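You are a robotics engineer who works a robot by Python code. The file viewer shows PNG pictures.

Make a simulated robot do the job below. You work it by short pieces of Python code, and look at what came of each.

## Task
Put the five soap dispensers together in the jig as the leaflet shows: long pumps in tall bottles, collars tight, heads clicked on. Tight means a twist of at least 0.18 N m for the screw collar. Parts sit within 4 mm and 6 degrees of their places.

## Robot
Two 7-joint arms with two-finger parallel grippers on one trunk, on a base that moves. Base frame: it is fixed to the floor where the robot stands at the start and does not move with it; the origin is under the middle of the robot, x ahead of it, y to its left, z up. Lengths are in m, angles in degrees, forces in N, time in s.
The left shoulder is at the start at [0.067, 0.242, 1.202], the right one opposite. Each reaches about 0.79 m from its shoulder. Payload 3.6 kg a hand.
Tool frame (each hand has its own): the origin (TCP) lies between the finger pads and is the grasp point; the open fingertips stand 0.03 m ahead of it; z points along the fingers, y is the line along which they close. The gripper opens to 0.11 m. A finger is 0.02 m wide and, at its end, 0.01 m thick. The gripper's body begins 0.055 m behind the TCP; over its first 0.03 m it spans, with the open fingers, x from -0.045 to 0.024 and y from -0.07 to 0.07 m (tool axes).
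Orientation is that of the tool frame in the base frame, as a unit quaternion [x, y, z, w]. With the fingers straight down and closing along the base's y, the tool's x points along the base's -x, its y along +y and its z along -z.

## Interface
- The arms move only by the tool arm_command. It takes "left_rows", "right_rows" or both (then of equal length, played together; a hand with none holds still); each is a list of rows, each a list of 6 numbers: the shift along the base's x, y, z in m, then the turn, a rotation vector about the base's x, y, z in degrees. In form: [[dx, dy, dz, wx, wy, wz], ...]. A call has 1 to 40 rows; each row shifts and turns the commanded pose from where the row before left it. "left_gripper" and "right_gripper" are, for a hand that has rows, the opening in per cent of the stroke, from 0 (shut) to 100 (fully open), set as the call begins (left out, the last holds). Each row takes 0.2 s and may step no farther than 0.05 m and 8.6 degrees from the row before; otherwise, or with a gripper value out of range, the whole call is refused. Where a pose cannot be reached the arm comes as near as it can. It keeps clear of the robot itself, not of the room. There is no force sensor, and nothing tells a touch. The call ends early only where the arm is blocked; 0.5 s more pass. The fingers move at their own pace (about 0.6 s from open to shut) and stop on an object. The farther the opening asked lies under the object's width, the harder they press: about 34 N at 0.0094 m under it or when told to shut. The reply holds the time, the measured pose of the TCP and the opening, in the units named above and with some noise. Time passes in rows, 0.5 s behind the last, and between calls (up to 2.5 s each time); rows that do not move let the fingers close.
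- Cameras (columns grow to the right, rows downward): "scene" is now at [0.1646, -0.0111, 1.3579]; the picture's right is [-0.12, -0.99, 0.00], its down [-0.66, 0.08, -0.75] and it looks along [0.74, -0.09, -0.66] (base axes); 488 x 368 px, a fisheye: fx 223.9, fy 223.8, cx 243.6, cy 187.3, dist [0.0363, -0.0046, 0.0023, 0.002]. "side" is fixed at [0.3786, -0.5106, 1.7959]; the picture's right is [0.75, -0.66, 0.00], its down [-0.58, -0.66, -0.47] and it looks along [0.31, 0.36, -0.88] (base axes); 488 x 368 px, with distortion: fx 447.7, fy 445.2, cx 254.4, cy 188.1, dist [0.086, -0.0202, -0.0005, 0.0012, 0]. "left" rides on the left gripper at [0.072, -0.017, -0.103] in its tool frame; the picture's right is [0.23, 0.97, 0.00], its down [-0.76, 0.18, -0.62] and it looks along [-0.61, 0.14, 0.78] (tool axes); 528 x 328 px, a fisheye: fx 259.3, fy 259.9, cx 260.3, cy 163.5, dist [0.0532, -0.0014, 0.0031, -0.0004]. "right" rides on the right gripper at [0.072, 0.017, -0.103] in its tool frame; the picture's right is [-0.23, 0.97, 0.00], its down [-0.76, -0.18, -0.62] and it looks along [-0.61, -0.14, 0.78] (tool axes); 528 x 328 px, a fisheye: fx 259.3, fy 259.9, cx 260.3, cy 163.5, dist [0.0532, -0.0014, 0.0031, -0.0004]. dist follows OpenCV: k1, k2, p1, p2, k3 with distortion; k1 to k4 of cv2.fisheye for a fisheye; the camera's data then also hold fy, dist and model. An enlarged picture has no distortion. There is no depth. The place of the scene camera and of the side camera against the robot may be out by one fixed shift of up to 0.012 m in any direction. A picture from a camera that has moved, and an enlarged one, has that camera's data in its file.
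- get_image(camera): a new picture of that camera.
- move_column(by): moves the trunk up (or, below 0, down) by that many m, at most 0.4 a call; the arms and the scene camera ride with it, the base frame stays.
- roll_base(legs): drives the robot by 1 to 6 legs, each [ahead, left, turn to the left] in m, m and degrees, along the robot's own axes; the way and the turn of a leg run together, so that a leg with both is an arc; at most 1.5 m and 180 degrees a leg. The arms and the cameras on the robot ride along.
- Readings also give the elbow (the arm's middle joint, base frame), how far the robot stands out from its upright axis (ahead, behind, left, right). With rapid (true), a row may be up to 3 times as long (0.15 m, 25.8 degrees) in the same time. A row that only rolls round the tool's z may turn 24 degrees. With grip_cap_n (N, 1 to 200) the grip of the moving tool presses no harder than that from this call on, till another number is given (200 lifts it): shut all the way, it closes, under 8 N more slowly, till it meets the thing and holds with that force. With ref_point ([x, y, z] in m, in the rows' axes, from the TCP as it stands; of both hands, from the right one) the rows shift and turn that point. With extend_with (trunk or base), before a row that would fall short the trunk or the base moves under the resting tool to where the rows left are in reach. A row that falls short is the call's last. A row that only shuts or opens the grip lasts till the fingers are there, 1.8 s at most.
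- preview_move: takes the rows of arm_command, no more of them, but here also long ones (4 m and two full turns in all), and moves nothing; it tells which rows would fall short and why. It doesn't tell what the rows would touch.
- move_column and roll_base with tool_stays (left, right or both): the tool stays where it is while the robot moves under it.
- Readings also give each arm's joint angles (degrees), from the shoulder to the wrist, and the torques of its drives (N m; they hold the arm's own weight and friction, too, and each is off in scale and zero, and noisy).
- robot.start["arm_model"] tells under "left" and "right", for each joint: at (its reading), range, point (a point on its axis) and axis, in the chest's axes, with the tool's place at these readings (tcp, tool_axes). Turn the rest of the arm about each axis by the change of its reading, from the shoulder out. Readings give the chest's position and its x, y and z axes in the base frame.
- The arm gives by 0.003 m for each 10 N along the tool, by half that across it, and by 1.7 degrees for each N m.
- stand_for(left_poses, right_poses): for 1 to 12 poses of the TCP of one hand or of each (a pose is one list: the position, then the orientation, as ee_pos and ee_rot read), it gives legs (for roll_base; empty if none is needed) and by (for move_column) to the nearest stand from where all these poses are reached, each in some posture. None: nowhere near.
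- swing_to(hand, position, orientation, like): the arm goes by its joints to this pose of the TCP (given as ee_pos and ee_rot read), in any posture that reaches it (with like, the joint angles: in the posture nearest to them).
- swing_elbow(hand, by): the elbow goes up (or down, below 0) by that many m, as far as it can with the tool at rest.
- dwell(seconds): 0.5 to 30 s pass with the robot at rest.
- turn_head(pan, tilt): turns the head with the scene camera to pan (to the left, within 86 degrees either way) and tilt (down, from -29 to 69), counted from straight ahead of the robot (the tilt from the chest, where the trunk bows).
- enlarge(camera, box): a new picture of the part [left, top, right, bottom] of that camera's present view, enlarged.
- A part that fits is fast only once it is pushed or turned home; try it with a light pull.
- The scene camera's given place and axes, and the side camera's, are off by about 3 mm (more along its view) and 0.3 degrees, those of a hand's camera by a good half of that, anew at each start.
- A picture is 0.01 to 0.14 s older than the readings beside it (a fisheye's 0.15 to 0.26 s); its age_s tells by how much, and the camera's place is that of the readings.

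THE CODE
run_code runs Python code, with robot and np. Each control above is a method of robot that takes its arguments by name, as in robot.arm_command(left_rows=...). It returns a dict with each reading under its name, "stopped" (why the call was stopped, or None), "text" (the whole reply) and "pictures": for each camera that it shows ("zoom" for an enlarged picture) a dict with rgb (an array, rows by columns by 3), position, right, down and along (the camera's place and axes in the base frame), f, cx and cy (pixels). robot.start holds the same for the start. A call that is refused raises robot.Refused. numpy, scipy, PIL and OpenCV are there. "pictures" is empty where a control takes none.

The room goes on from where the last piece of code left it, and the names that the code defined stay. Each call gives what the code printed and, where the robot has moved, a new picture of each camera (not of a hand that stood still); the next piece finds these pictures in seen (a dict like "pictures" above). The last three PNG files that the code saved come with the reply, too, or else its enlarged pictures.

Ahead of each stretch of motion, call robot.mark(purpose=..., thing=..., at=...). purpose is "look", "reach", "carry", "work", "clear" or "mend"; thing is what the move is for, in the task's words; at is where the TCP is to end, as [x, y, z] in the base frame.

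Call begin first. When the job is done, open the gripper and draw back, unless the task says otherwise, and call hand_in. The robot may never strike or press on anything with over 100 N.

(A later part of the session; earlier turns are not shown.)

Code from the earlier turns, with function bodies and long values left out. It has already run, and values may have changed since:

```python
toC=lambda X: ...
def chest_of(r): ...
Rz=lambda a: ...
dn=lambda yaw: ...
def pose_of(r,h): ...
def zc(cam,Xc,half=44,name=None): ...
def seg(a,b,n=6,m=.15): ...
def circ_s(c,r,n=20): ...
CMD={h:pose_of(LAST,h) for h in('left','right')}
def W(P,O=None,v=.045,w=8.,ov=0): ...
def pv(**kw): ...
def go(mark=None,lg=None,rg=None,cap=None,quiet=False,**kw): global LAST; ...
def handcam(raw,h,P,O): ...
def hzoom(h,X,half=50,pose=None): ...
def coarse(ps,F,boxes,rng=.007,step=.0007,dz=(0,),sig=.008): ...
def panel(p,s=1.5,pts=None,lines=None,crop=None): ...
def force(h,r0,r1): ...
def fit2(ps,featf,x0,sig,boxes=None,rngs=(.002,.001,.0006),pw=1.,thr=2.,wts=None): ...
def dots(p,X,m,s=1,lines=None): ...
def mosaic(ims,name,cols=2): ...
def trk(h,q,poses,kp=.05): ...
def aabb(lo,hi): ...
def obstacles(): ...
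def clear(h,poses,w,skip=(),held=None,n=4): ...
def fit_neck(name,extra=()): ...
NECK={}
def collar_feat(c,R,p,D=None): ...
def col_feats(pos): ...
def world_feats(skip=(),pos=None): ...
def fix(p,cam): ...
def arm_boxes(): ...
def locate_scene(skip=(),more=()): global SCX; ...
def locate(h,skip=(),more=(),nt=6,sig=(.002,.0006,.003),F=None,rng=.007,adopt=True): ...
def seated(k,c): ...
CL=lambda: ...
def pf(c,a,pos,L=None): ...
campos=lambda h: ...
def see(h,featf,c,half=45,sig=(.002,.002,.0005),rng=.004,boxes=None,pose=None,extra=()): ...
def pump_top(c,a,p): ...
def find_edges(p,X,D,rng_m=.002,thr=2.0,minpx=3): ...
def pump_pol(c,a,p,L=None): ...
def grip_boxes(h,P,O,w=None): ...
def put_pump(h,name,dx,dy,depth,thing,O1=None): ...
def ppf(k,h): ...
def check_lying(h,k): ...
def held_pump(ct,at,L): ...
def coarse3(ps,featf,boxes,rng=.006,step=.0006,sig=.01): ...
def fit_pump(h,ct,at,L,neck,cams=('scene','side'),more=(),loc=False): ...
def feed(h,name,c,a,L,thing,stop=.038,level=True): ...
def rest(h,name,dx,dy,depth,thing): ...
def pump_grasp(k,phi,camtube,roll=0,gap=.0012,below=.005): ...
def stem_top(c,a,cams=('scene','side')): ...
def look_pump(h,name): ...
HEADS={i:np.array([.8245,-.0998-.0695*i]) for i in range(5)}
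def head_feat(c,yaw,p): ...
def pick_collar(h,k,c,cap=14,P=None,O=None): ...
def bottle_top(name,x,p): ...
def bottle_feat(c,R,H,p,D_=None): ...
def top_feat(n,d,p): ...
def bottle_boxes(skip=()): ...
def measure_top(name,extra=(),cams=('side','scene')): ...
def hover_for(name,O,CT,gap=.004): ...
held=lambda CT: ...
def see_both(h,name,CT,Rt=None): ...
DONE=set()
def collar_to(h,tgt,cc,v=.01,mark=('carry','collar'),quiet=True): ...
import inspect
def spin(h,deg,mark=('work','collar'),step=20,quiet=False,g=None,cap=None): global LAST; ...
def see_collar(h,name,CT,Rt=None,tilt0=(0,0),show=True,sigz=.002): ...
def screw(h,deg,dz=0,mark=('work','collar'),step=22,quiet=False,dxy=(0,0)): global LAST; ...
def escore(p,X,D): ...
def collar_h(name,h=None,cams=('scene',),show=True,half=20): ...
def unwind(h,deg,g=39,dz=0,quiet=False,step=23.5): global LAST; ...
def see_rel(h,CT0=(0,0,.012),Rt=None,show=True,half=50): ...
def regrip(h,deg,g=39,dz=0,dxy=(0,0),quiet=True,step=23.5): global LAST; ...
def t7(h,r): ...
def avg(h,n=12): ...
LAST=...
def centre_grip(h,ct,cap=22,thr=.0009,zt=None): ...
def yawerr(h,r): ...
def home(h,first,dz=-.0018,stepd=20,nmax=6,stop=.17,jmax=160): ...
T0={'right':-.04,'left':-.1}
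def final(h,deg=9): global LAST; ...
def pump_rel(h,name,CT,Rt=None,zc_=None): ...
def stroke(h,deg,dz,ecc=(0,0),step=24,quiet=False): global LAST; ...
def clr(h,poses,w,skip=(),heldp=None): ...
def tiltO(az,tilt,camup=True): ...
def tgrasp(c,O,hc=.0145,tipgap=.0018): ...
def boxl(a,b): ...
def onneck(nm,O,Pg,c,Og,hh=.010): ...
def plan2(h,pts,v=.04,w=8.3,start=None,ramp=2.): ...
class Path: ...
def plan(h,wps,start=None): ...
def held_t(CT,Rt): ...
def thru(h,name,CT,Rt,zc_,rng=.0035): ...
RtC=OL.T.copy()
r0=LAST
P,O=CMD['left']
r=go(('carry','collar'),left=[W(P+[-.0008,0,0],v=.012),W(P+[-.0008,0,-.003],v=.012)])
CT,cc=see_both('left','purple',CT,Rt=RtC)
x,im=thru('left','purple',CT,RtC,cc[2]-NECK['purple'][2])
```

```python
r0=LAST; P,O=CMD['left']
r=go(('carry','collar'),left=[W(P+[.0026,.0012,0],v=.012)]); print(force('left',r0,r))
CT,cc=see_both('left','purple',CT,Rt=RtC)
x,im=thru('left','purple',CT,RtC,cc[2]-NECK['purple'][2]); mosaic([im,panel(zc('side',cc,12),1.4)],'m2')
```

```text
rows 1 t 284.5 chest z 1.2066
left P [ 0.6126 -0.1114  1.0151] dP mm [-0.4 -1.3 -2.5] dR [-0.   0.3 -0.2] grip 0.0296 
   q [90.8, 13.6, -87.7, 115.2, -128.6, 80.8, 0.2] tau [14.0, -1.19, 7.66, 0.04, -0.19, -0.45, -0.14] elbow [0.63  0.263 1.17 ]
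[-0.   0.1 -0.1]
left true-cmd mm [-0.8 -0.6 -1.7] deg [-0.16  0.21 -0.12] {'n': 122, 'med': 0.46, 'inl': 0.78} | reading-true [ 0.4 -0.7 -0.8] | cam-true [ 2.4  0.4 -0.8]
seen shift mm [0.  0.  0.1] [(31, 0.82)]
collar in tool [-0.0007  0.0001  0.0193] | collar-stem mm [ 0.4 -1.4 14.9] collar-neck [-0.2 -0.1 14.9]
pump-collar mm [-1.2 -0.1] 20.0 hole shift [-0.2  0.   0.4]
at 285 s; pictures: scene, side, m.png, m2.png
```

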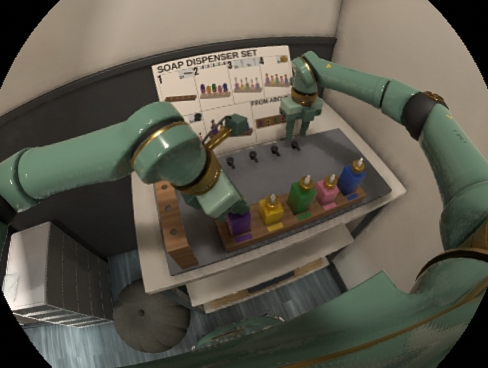

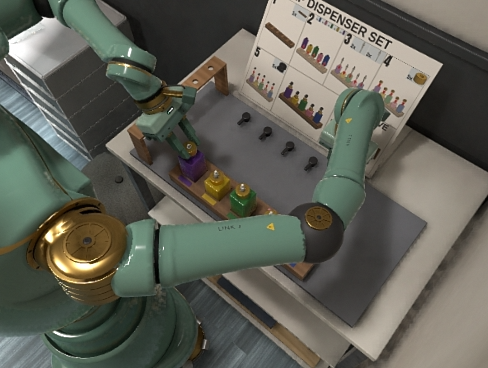

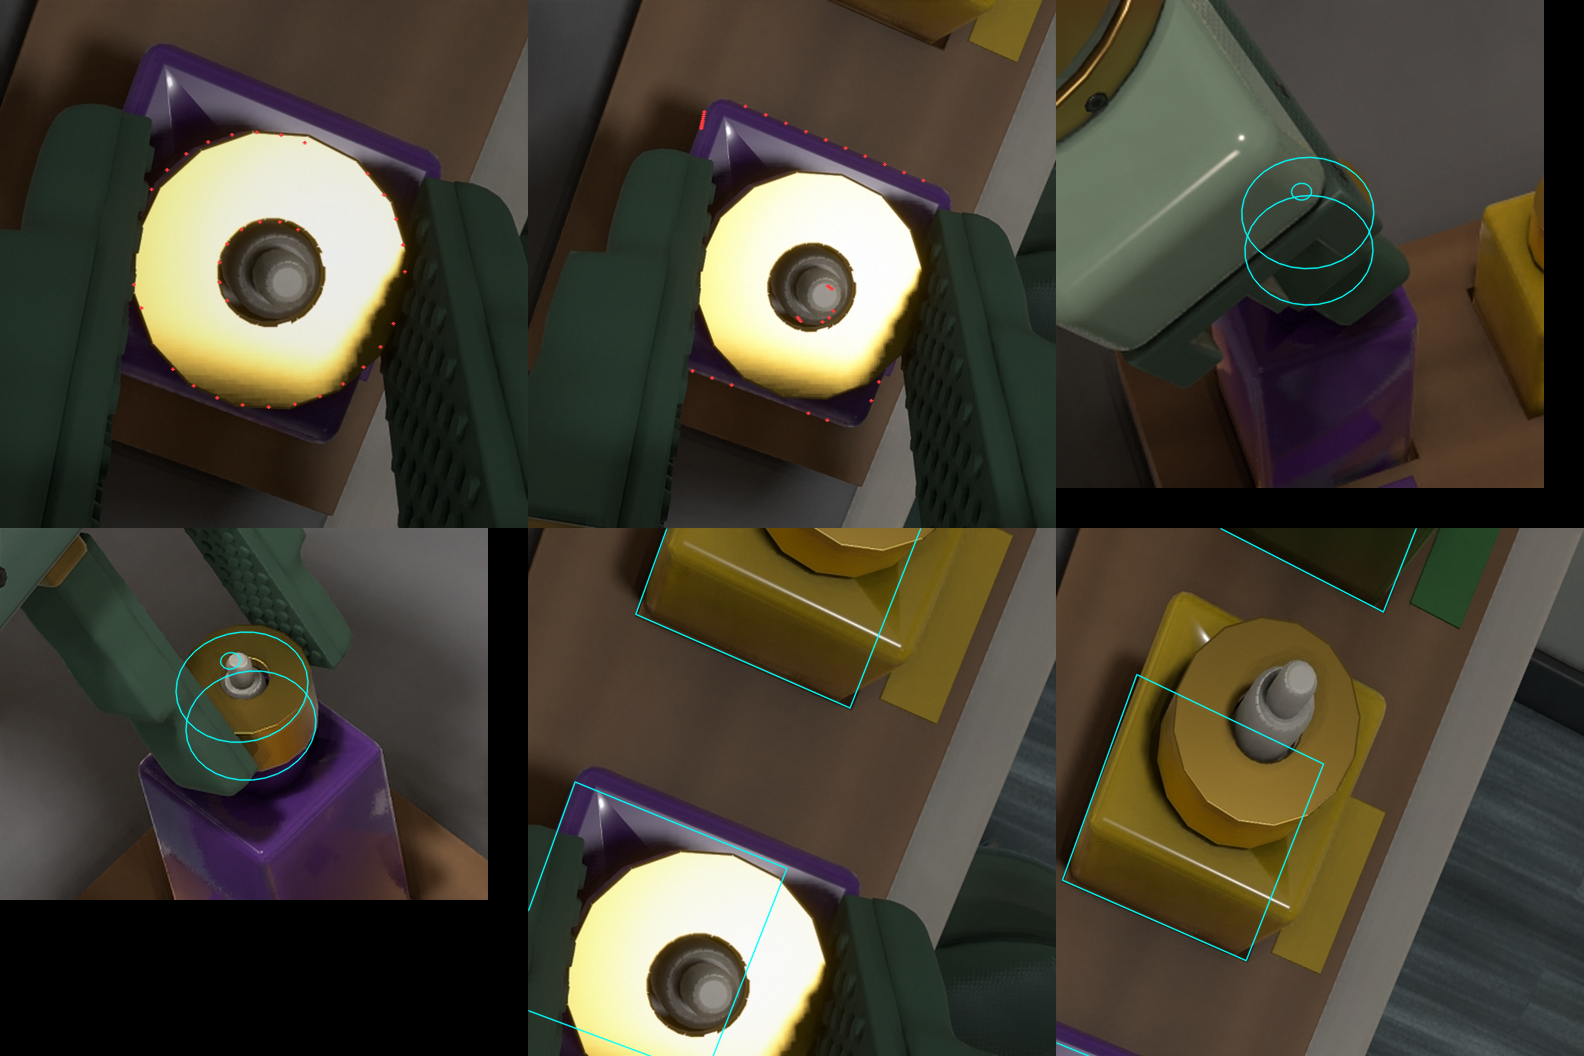

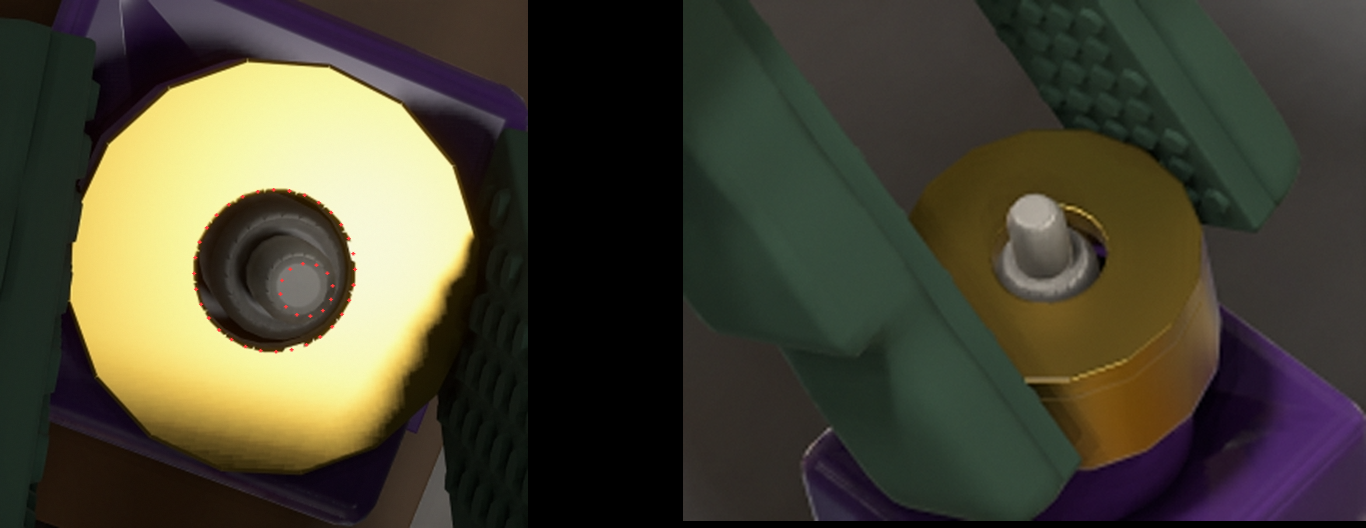

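```python
r0=LAST; P,O=CMD['left']
r=go(('carry','collar'),left=[W(P+[0,0,-.0062],v=.004)]); f=force('left',r0,r); print(f,pose_of(r,'left')[0]-pose_of(r0,'left')[0])
collar_h('purple','left',cams=('side',),show=True)
mosaic([panel(zc('side',NECK['purple']+[0,0,.008],12),1.4)],'m2')
```

```text
rows 2 t 285.4 chest z 1.2065
left P [ 0.6122 -0.1109  1.0087] dP mm [-0.  -0.3 -1. ] dR [-0.   0.3 -0.2] grip 0.0296 
   q [90.2, 13.7, -88.2, 115.3, -129.4, 80.3, 0.5] tau [13.39, -0.66, 6.76, 0.48, -0.27, -0.43, -0.08] elbow [0.631 0.261 1.164]
[-0.4  0.7  2. ] [-0.0004  0.0005 -0.0064]
side bottle [ 0.1 -0.6  1. ] [(18, 0.75)] collar top over neck mm 10.25 score 6.0 2.4
at 285 s; pictures: scene, left, side, m.png, m2.png
```

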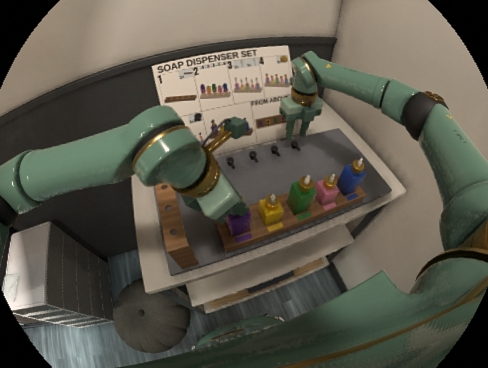

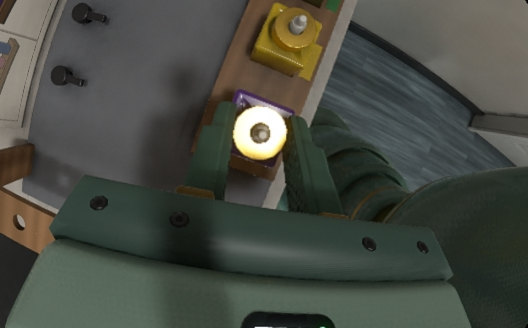

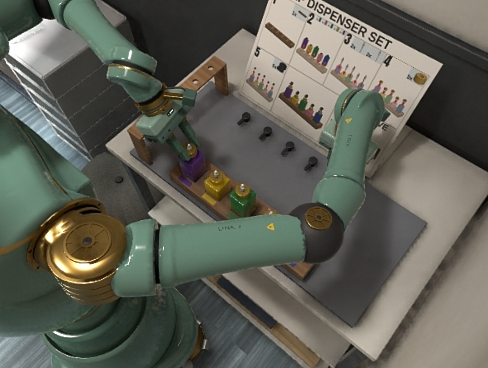

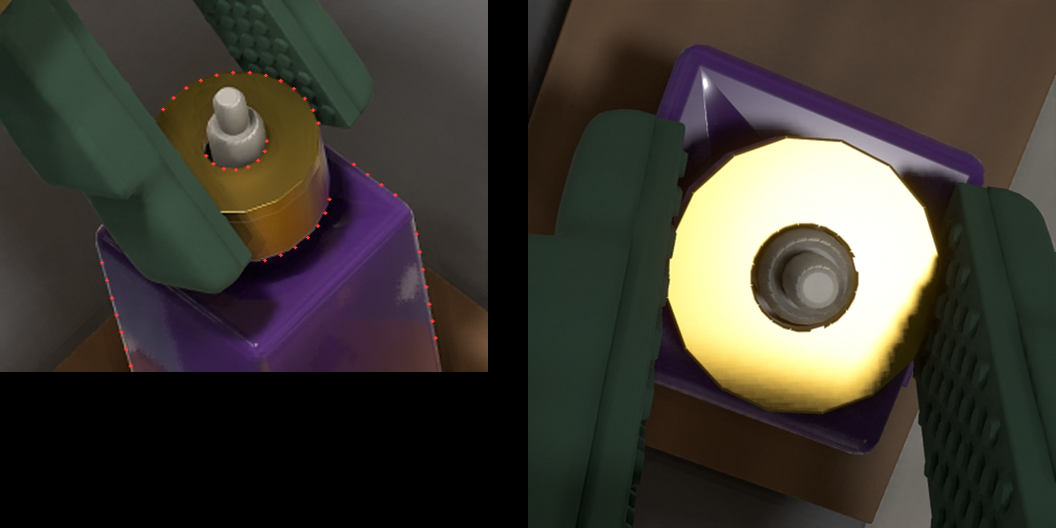

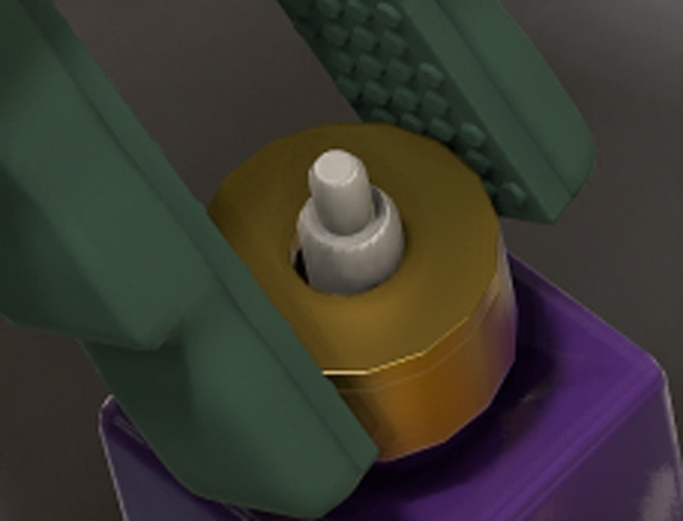

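```python
n=NECK['purple']; Pv=n+[0,0,.0103+.0128]; P,O=CMD['left']; print(P,Pv)
pa=Path([((P+Pv)/2+[0,0,.0015],tiltO(122,13.5)),(Pv,dn(145))])
rows,poses=plan('left',pa); print(len(rows)); m=clear('left',poses,41,n=5); CH=chest_of(LAST); print(trk('left',LAST['left_joint angles'],[poses[-1],(Pv,dn(50)),(Pv,dn(-40)),(Pv,dn(60)),(Pv,dn(160)),(Pv,dn(260))]))
print(robot.preview_move(left_rows=rows+[[0,0,0,0,0,-23]]*8+[[0,0,0,0,0,23]]*13)['text'])
go(('reach','collar'),lg=41,left=[],quiet=True)
go(('reach','collar'),left=pa)
ct,im=see_rel('left',(0,0,.0128))
collar_h('purple','left',cams=('side',))
```

```text
[ 0.6122 -0.1107  1.0097] [ 0.6137 -0.1186  1.0067]
9
clear: tip-purple_neck 4 mm @5, tip-purple 9 mm @9, tip-purple_top 12 mm @5, finger-purple_top 12 mm @5, finger-purple_neck 21 mm @9
([[103, -3, -96, 95, -116, 100, 33], [110, -5, -103, 95, -105, 89, -59], [113, -6, -106, 95, -100, 85, -148], [109, -4, -102, 95, -107, 92, -49], [104, -4, -98, 95, -114, 98, 49], [100, -3, -94, 95, -120, 103, 147]], 17, np.float64(0.0), 84, 100)
every row is in reach
rows 9 t 288.2 chest z 1.2066
left P [ 0.6139 -0.1183  1.0042] dP mm [ 0.2  0.4 -2.5] dR [-0.3  0.4  0.1] grip 0.0412 
   q [96.9, -3.0, -91.1, 95.4, -124.8, 107.6, 29.6] tau [15.05, -0.73, 6.97, 0.07, -0.06, 0.03, -0.07] elbow [0.631 0.169 1.2  ]
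seen shift mm [-1.4 -0.6  0.7] [(38, 0.77)]
collar in tool mm [-0.9  1.3 12.1]
code108:18: RuntimeWarning: Mean of empty slice.
  X,D,m=collar_feat(n+xb+[0,0,z],np.eye(3),p); m=m&vis(X,bx); sc.append(escore(p,X[m],D[m]).mean())
numpy/_core/_methods.py:144: RuntimeWarning: invalid value encountered in scalar divide
  ret = ret.dtype.type(ret / rcount)
side bottle [-0.  -0.5 -0. ] [(12, 0.26)] collar top over neck mm 6.75 score 1.9 nan
at 288 s; pictures: scene, left, side, m.png
```

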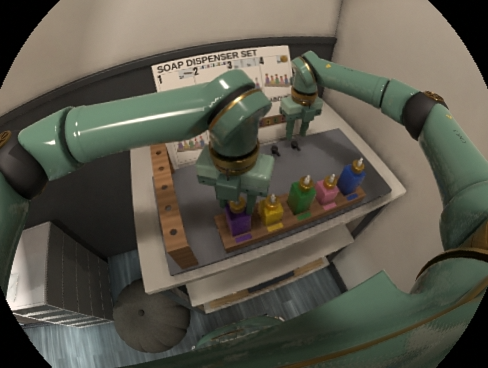

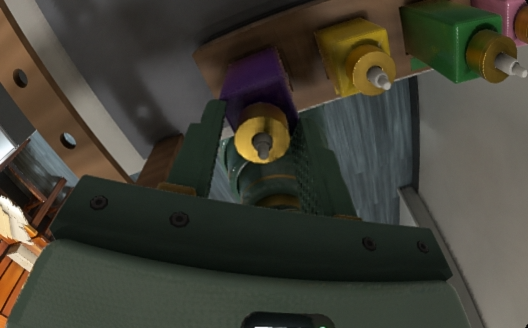

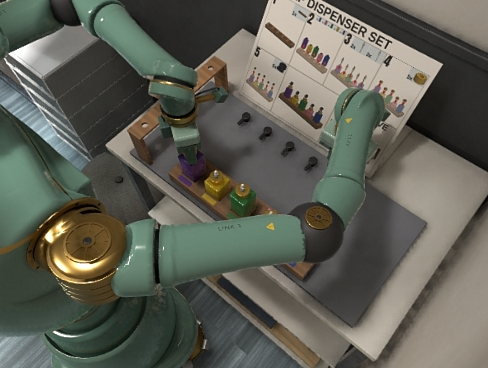

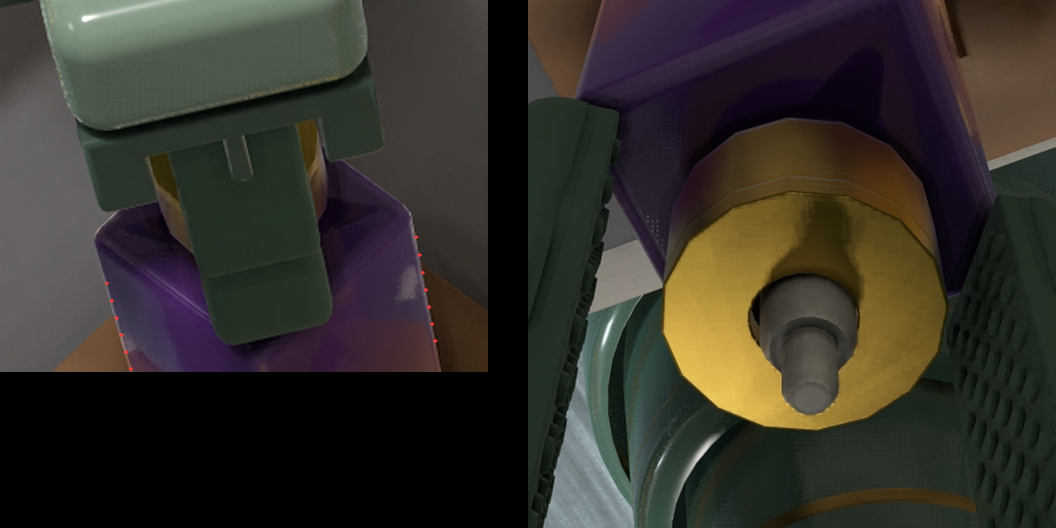

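```python
TL=[]
r0=centre_grip('left',ct,cap=24); TL.append(t7('left',r0))
r=stroke('left',-182,-.002); print(force('left',r0,r)); TL.append(t7('left',r))
ct,im0=see_rel('left',(0,0,.012))
r=regrip('left',305,dz=.001,quiet=False); TL.append(t7('left',r))
ct,im=see_rel('left',(0,0,.0125))
mosaic([im0,im,panel(zc('side',NECK['purple'],20),1),panel(zc('scene',NECK['purple'],20),1)],'m',2)
```

```text
shift [-1.2 -0.7  0. ] gripped w 0.0296 tau -0.17
t 292.2
left P [ 0.6129 -0.1194  1.0039] dP mm [ 0.4 -0.1 -0.8] dR [-0.2 -0.3 -0.1] grip 0.0296 
   q [110.4, -5.2, -104.5, 95.5, -103.9, 87.3, -144.6] tau [13.7, 0.94, 5.28, -1.22, 0.08, 0.31, -0.22] elbow [0.621 0.161 1.268]
[-0.5 -2.3  4.5]
seen shift mm [0. 0. 0.] [(36, 0.98)]
collar in tool mm [ 0.  0. 12.]
t 296.2
left P [ 0.6122 -0.1179  1.0031] dP mm [-0.3  1.5 -2.6] dR [-0.3 -0.1 -0.2] grip 0.0393 
   q [86.0, -3.7, -81.7, 95.8, -144.0, 123.9, 142.9] tau [14.96, -2.03, 7.01, 0.91, 0.09, 0.06, -0.11] elbow [0.623 0.167 1.148]
seen shift mm [ 0.  -1.4  0.5] [(38, 0.44)]
collar in tool mm [-1.4  0.1 12. ]
at 296 s; pictures: scene, left, side, m.png
```

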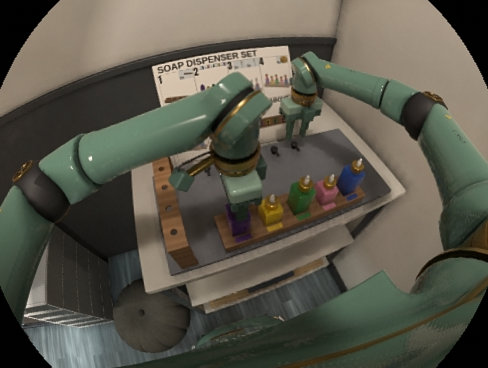

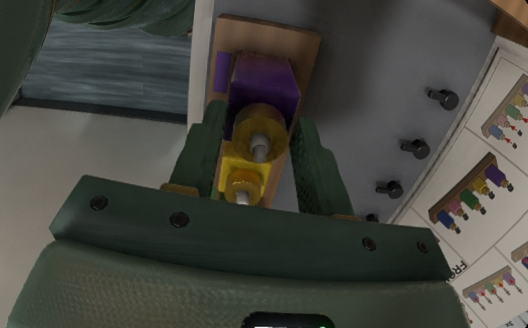

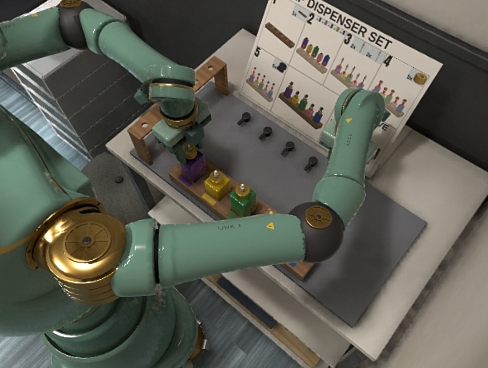

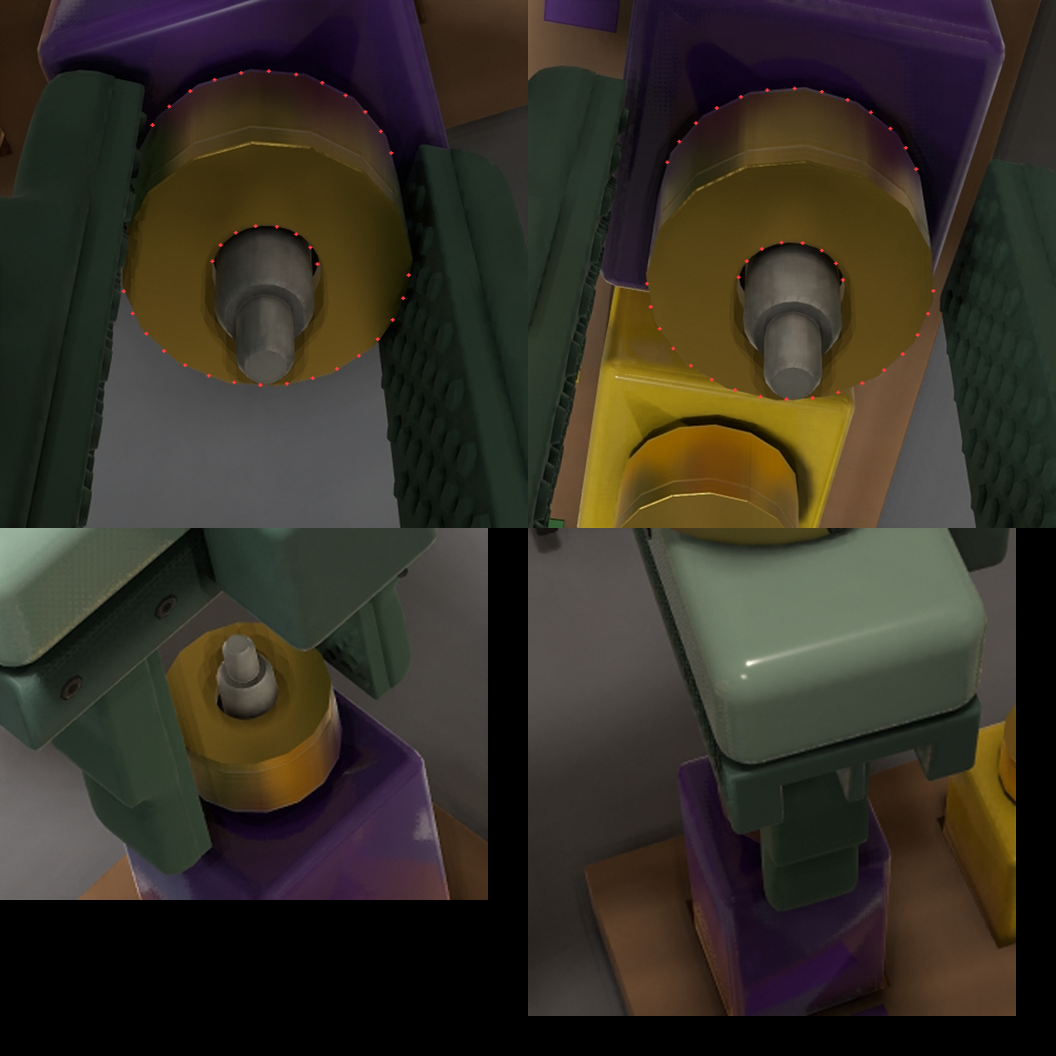

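```python
T0['left']=-.115
r0=centre_grip('left',ct,cap=24,zt=.0128); TL.append(t7('left',r0))
r=stroke('left',-305,-.0022); print(force('left',r0,r)); TL.append(t7('left',r))
ct,im0=see_rel('left',(0,0,.012))
r=regrip('left',305,dz=.0007,quiet=False); TL.append(t7('left',r))
ct,im=see_rel('left',(0,0,.0125)); print(TL)
mosaic([im0,im,panel(zc('side',NECK['purple'],20),1)],'m',3)
```

```text
shift [ 0.  -1.1  0.8] gripped w 0.0294 tau -0.11
t 301.2
left P [ 0.6128 -0.1195  1.0027] dP mm [ 0.3  0.9 -1.6] dR [ 0.2 -0.7 -0. ] grip 0.0294 
   q [112.7, -6.0, -105.8, 95.6, -101.2, 85.4, -143.9] tau [15.12, 1.17, 6.78, -1.31, 0.12, 0.13, -0.08] elbow [0.619 0.153 1.28 ]
[-1.1 -1.7 -3.3]
seen shift mm [-0.1  0.2 -0.9] [(33, 0.4)]
collar in tool mm [ 0.1  0.1 12.9]
t 305.3
left P [ 0.614  -0.1196  1.0023] dP mm [ 1.5  0.8 -2.7] dR [-0.3 -0.2  0.1] grip 0.0393 
   q [86.8, -3.8, -82.4, 95.4, -142.7, 122.8, 143.9] tau [14.66, -1.58, 6.75, 1.24, -0.03, -0.1, -0.13] elbow [0.625 0.164 1.152]
seen shift mm [-1.1 -0.1 -1.2] [(36, 0.52)]
collar in tool mm [-0.1 -1.1 13.7]
[-0.17, -0.22, -0.11, -0.11, -0.08, -0.13]
at 305 s; pictures: scene, side, m.png
```

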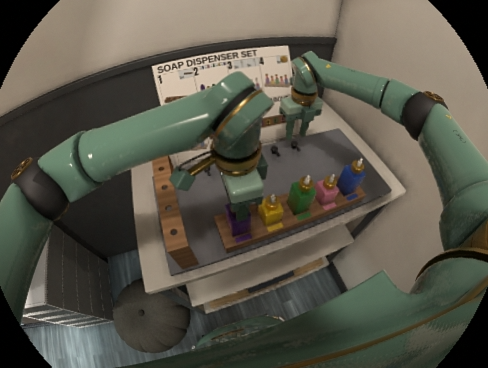

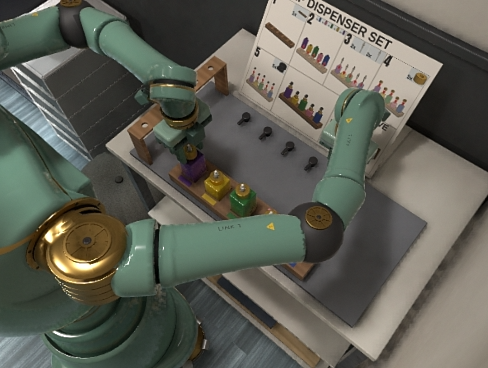

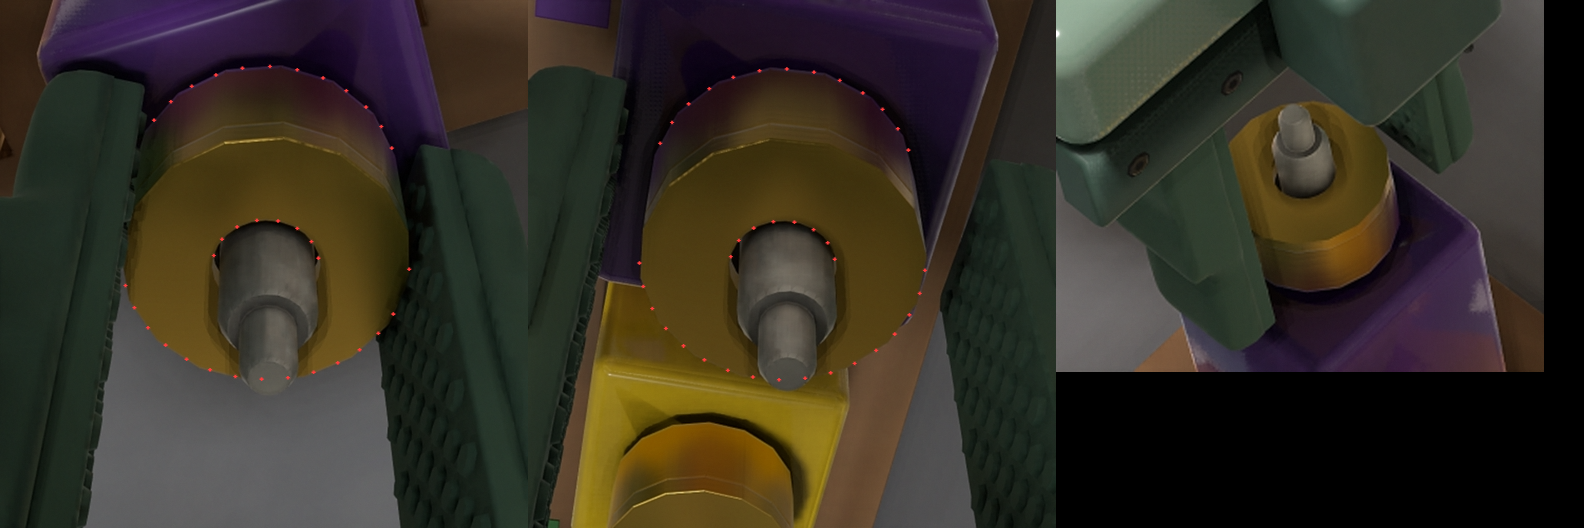

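```python
T0['left']=-.125
r0=centre_grip('left',ct,cap=28,zt=.0135,thr=.001)
r=home('left',233,dz=-.0018,stepd=18,jmax=163)
ct,im=see_rel('left',(0,0,.013))
mosaic([im,panel(zc('side',NECK['purple'],20),1),panel(zc('scene',NECK['purple'],20),1)],'m',3)
```

```text
shift [-1.   0.2  0. ] gripped w 0.0294 tau -0.07
t 309.2 j7 -73.1 tau -0.17 w 0.0293 lag 0.0
t 310.6 j7 -90.0 tau -0.45 w 0.0294 lag 0.2
seen shift mm [-0.2  0.  -0.5] [(35, 0.33)]
collar in tool mm [ 0.2  0.1 13.5]
at 311 s; pictures: scene, left, side, m.png
```

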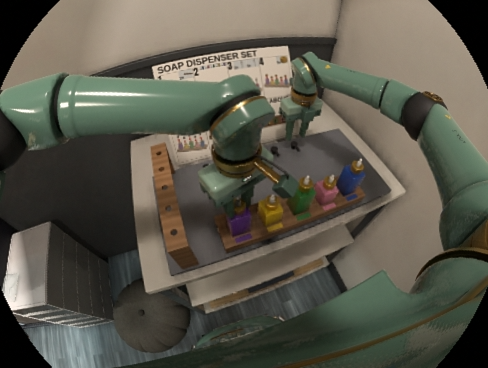

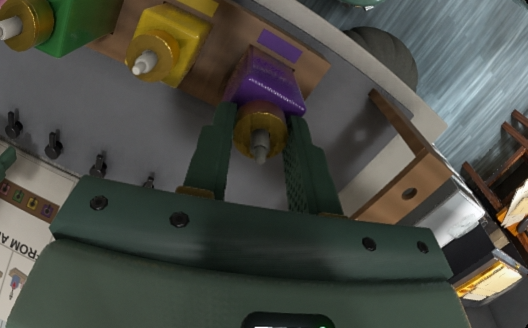

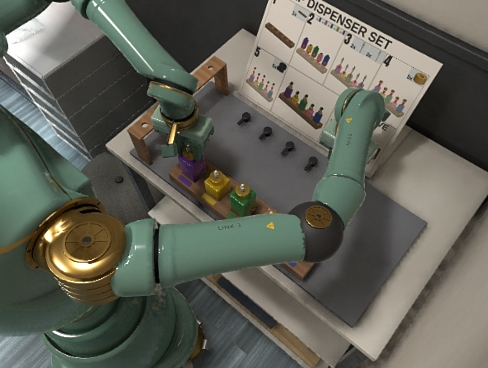

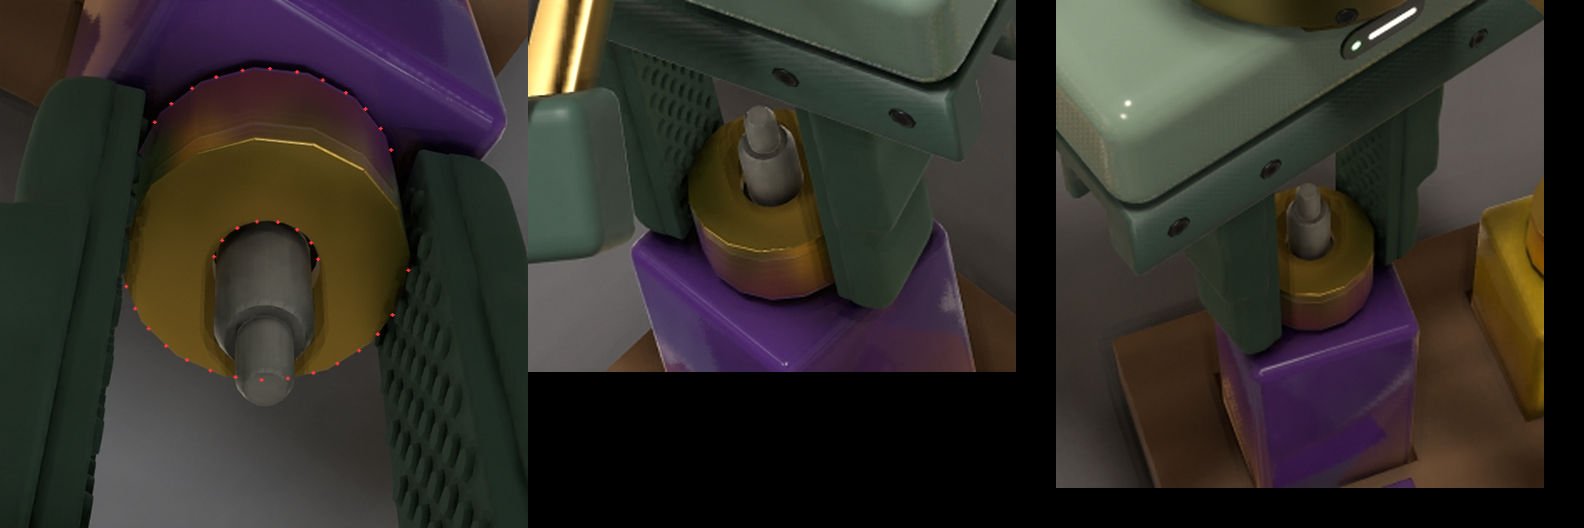

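```python
r=final('left',3.5)
assert t7('left',r)<-.36
DONE.add('purple')
P,O=CMD['left']; print(P,np.degrees(np.arctan2(-O[1,0],-O[0,0])))
pa=Path([([P[0],P[1],1.055],None),([.615,.02,1.085],dn(25)),([.61,.24,1.08],dn(45))],v=.045)
rows,poses=plan('left',pa); print(len(rows)); m=clear('left',poses[1:],45,n=5); assert m>.003
assert 'every row' in pv(left=pa)['text']
go(('clear','collar'),lg=45,left=[],quiet=True)
go(('clear','collar'),left=pa)
ims=[]
for k in ('purple','yellow','green','pink','blue'):
    collar_h(k,None,cams=('scene',),show=False); ims.append(panel(zc('scene',NECK[k],20),1))
mosaic(ims,'m',3)
```

```text
t 311.5 j7 -93.1 tau -0.6 w 0.0293 lag 1.0 None
[ 0.6115 -0.1202  1.0032] 13.500000000000009
12
clear: tip-purple_neck 8 mm @0, tip-purple_top 15 mm @0, finger-purple_top 16 mm @0, tip-purple 16 mm @0, finger-purple_neck 28 mm @0
every row is in reach
rows 12 t 315.6 chest z 1.2071
left P [0.6081 0.2408 1.0788] dP mm [-1.9  0.8 -1.2] dR [ 0.2  0.1 -0.2] grip 0.0452 
   q [129.5, 64.9, -112.0, 132.6, -108.6, 105.1, -103.0] tau [9.54, -4.22, 5.77, -2.0, -0.05, -0.14, -0.08] elbow [0.464 0.49  1.28 ]
scene bottle [ 0.6 -0.6 -1.3] [(20, 0.31)] collar top over neck mm 5.0 score 6.0 2.6
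scene bottle [ 0.5  0.6 -0.1] [(19, 0.34)] collar top over neck mm 6.25 score 5.7 2.2
scene bottle [ 0.7 -0.6 -0.1] [(18, 0.78)] collar top over neck mm 4.75 score 5.6 2.2
scene bottle [-1.2  0.8  1.3] [(20, 0.62)] collar top over neck mm 4.75 score 5.7 2.4
scene bottle [0.2 0.4 0.9] [(20, 0.5)] collar top over neck mm 3.25 score 5.6 2.1
at 316 s; pictures: scene, left, side, m.png
```

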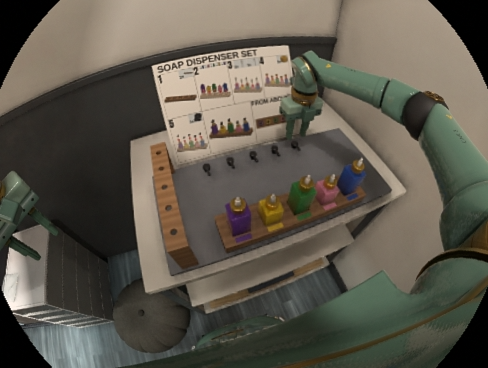

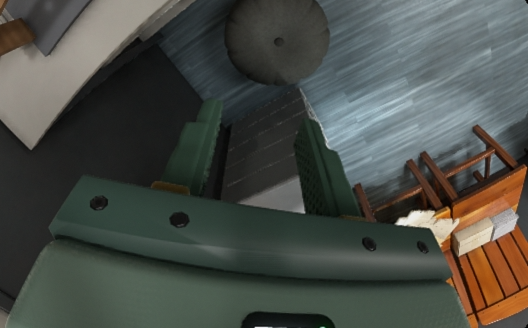

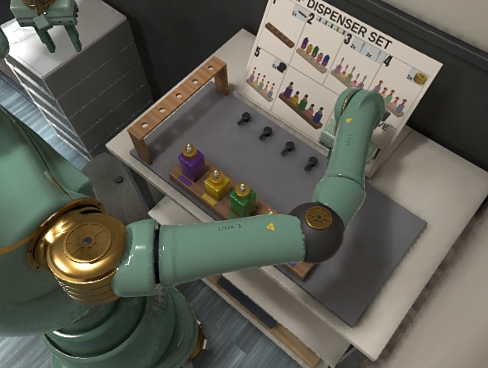

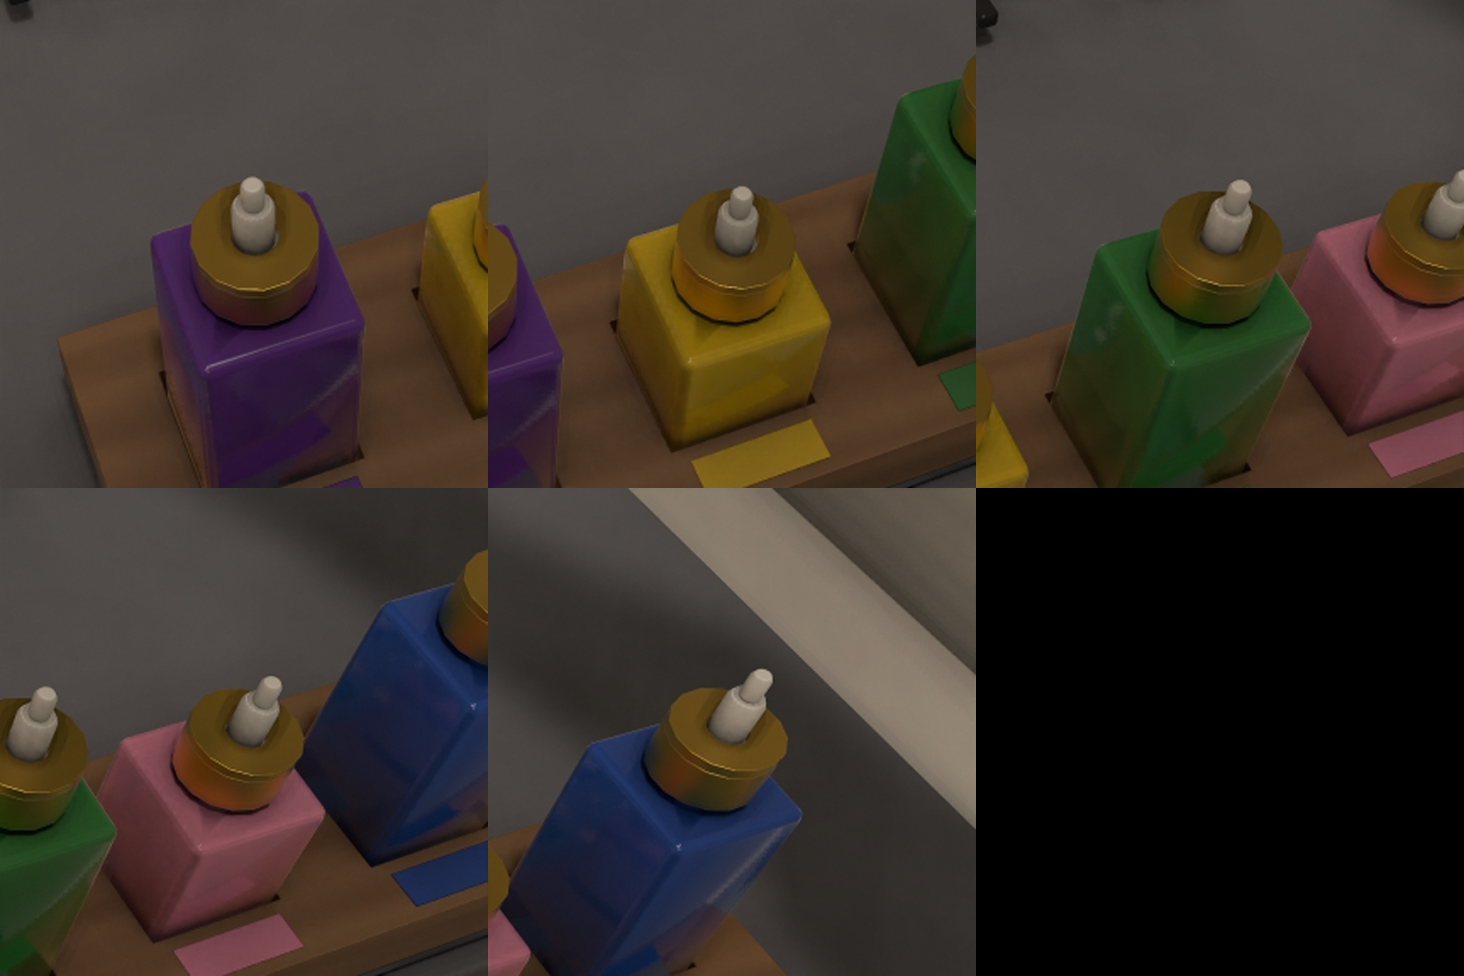

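```python
a=robot.enlarge(camera='side',box=[238,55,335,135])['pictures']['zoom']
b=robot.enlarge(camera='scene',box=[205,105,305,145])['pictures']['zoom']
c_=robot.enlarge(camera='side',box=[275,82,330,132])['pictures']['zoom']
mosaic([panel(a,1.7),panel(b,1.7),panel(c_,1.7)],'m',2)
```

```text
at 316 s; pictures: m.png
```

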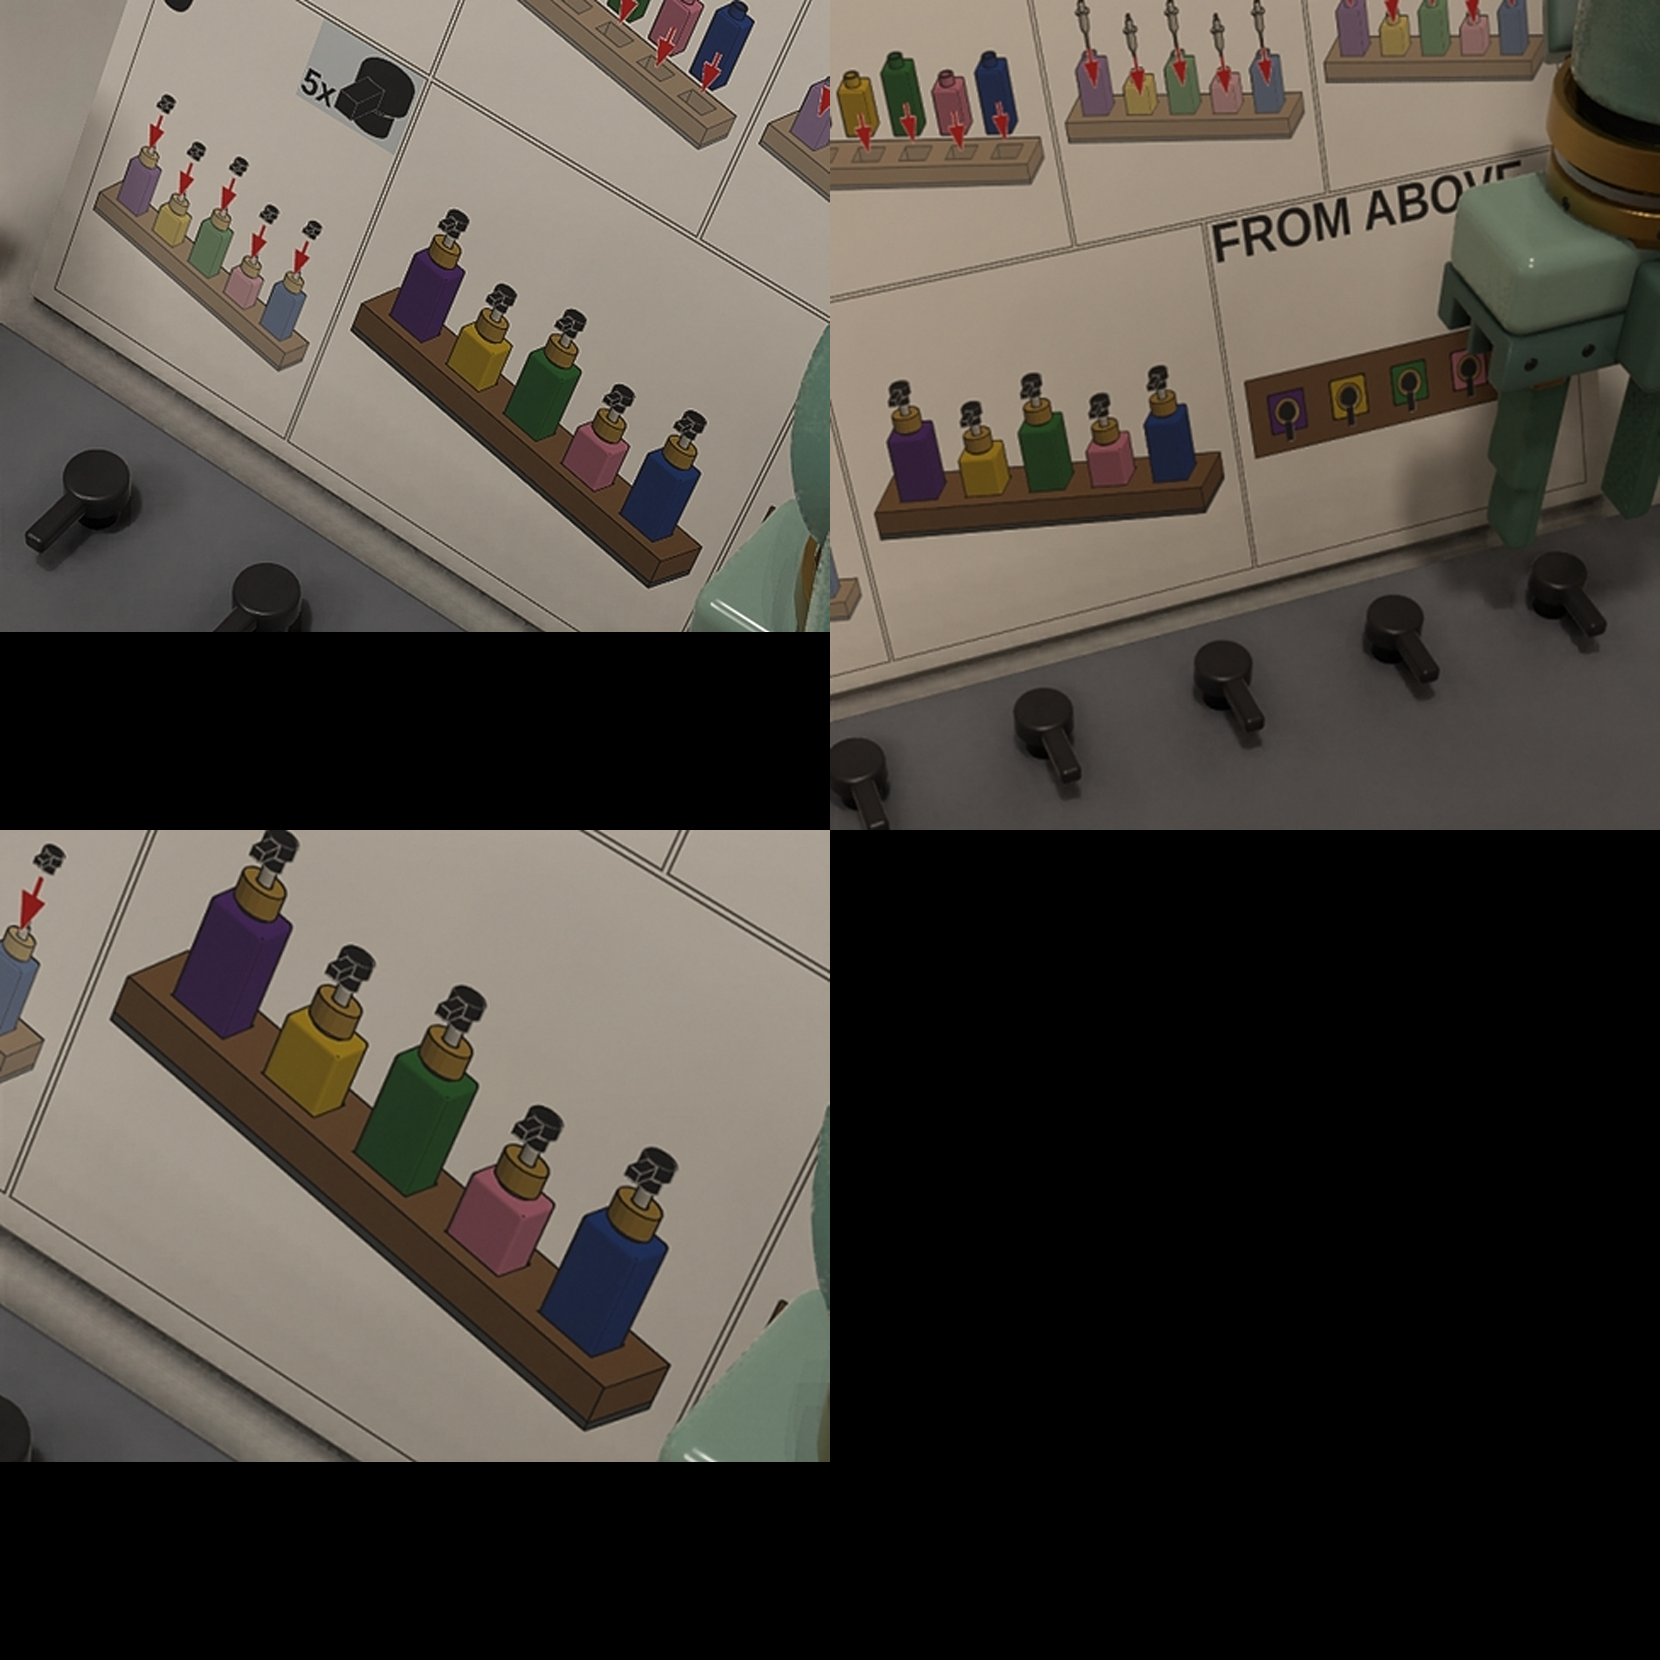

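```python
HM=dict(r=.0102,rt=.0093,hc=.010,rs=.007,H=.018,w=.0038,l=.0322,z0=-.002,z1=-.007)
def headm(c,R,p,D_=None,sleeve=True):
    """outline of a head; c: centre of the cap's top, R: its axes (spout along -x)"""
    D_=D_ or HM; o=(toC(p['position'])-c)@R; u=o[:2]/np.linalg.norm(o[:2]); w=np.array([-u[1],u[0],0]); Xs=[];Ds=[];ms=[]
    def add(X,D,m): Xs.append(X);Ds.append(D);ms.append(np.broadcast_to(m,len(X)).copy())
    X,D=circ_s([0,0,-.0007],D_['r']-.0002,36); add(X,D,((X[:,:2]@u)/D_['r']<-.1)&~((X[:,0]<0)&(np.abs(X[:,1])<.0065)))
    X,D=circ_s([0,0,-D_['hc']+.0006],D_['r']-.0002,36); add(X,D,((X[:,:2]@u)/D_['r']>.1)&(o[0]>0))
    for s in(1,-1):
        add(*seg(s*w*D_['r']+[0,0,-.0015],s*w*D_['r']+[0,0,-D_['hc']+.0015],4,0),s*w[0]>-.75)
    if sleeve:
        X,D=circ_s([0,0,-D_['H']+.0003],D_['rs'],28); add(X,D,(X[:,:2]@u)/D_['rs']>.3)
    for s in(1,-1):
        z=D_['z1'] if s*o[1]>.004 else D_['z0']
        add(*seg(np.array([-.015,s*D_['w'],z]),np.array([-D_['l']+.002,s*D_['w'],z]),10,.02),True)
    z=D_['z1'] if o[0]<-D_['l'] else D_['z0']
    add(*seg(np.array([-D_['l'],-.0025,z]),np.array([-D_['l'],.0025,z]),4,0),True)
    return c+np.concatenate(Xs)@R.T,np.concatenate(Ds)@R.T,np.concatenate(ms)
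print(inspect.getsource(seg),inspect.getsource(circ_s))
ZH=.882
pH=handcam(hzoom('right',np.array([*HEADS[4],ZH])+[-.008,0,0],45),'right',*CMD['right'])
views=[(4,pH),(4,zc('scene',np.array([*HEADS[4],ZH])+[-.008,0,-.005],11)),(1,zc('scene',np.array([*HEADS[1],ZH])+[-.008,0,-.005],11)),(1,zc('side',np.array([*HEADS[1],ZH])+[-.008,0,-.005],14)),(3,zc('side',np.array([*HEADS[3],ZH])+[-.008,0,-.005],14))]
ims=[]
for k,p in views:
    c0=np.array([*HEADS[k],ZH]); X,D,m=headm(c0,np.eye(3),p); s=coarse([p],[(X[m],D[m])],[obstacles()['wall']],rng=.005,step=.0004)
    x,info=fit2([p],lambda x,p:headm(c0+x[:3],Rz(np.degrees(x[3])),p),np.r_[s,0],[.002,.002,.0003,.05],rngs=(.001,.0006))
    print(k,np.round(x[:3]*1000,1),round(np.degrees(x[3]),1),info); X,D,m=headm(c0+x[:3],Rz(np.degrees(x[3])),p)
    q=dict(p); q['rgb']=np.clip(np.asarray(p['rgb'],float)*2,0,255).astype(np.uint8); ims.append(dots(q,X,m))
mosaic(ims,'m',3)
```

```text
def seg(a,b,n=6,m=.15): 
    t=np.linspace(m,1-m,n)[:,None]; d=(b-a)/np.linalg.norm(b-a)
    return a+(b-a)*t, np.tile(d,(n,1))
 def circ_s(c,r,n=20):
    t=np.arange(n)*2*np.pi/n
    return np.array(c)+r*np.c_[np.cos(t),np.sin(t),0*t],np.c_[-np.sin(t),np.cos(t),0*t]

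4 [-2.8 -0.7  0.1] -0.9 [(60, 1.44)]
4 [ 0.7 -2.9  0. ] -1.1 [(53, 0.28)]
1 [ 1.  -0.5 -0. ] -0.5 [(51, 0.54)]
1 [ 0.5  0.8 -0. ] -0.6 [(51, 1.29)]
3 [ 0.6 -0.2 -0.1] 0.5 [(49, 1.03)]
at 316 s; pictures: m.png
```

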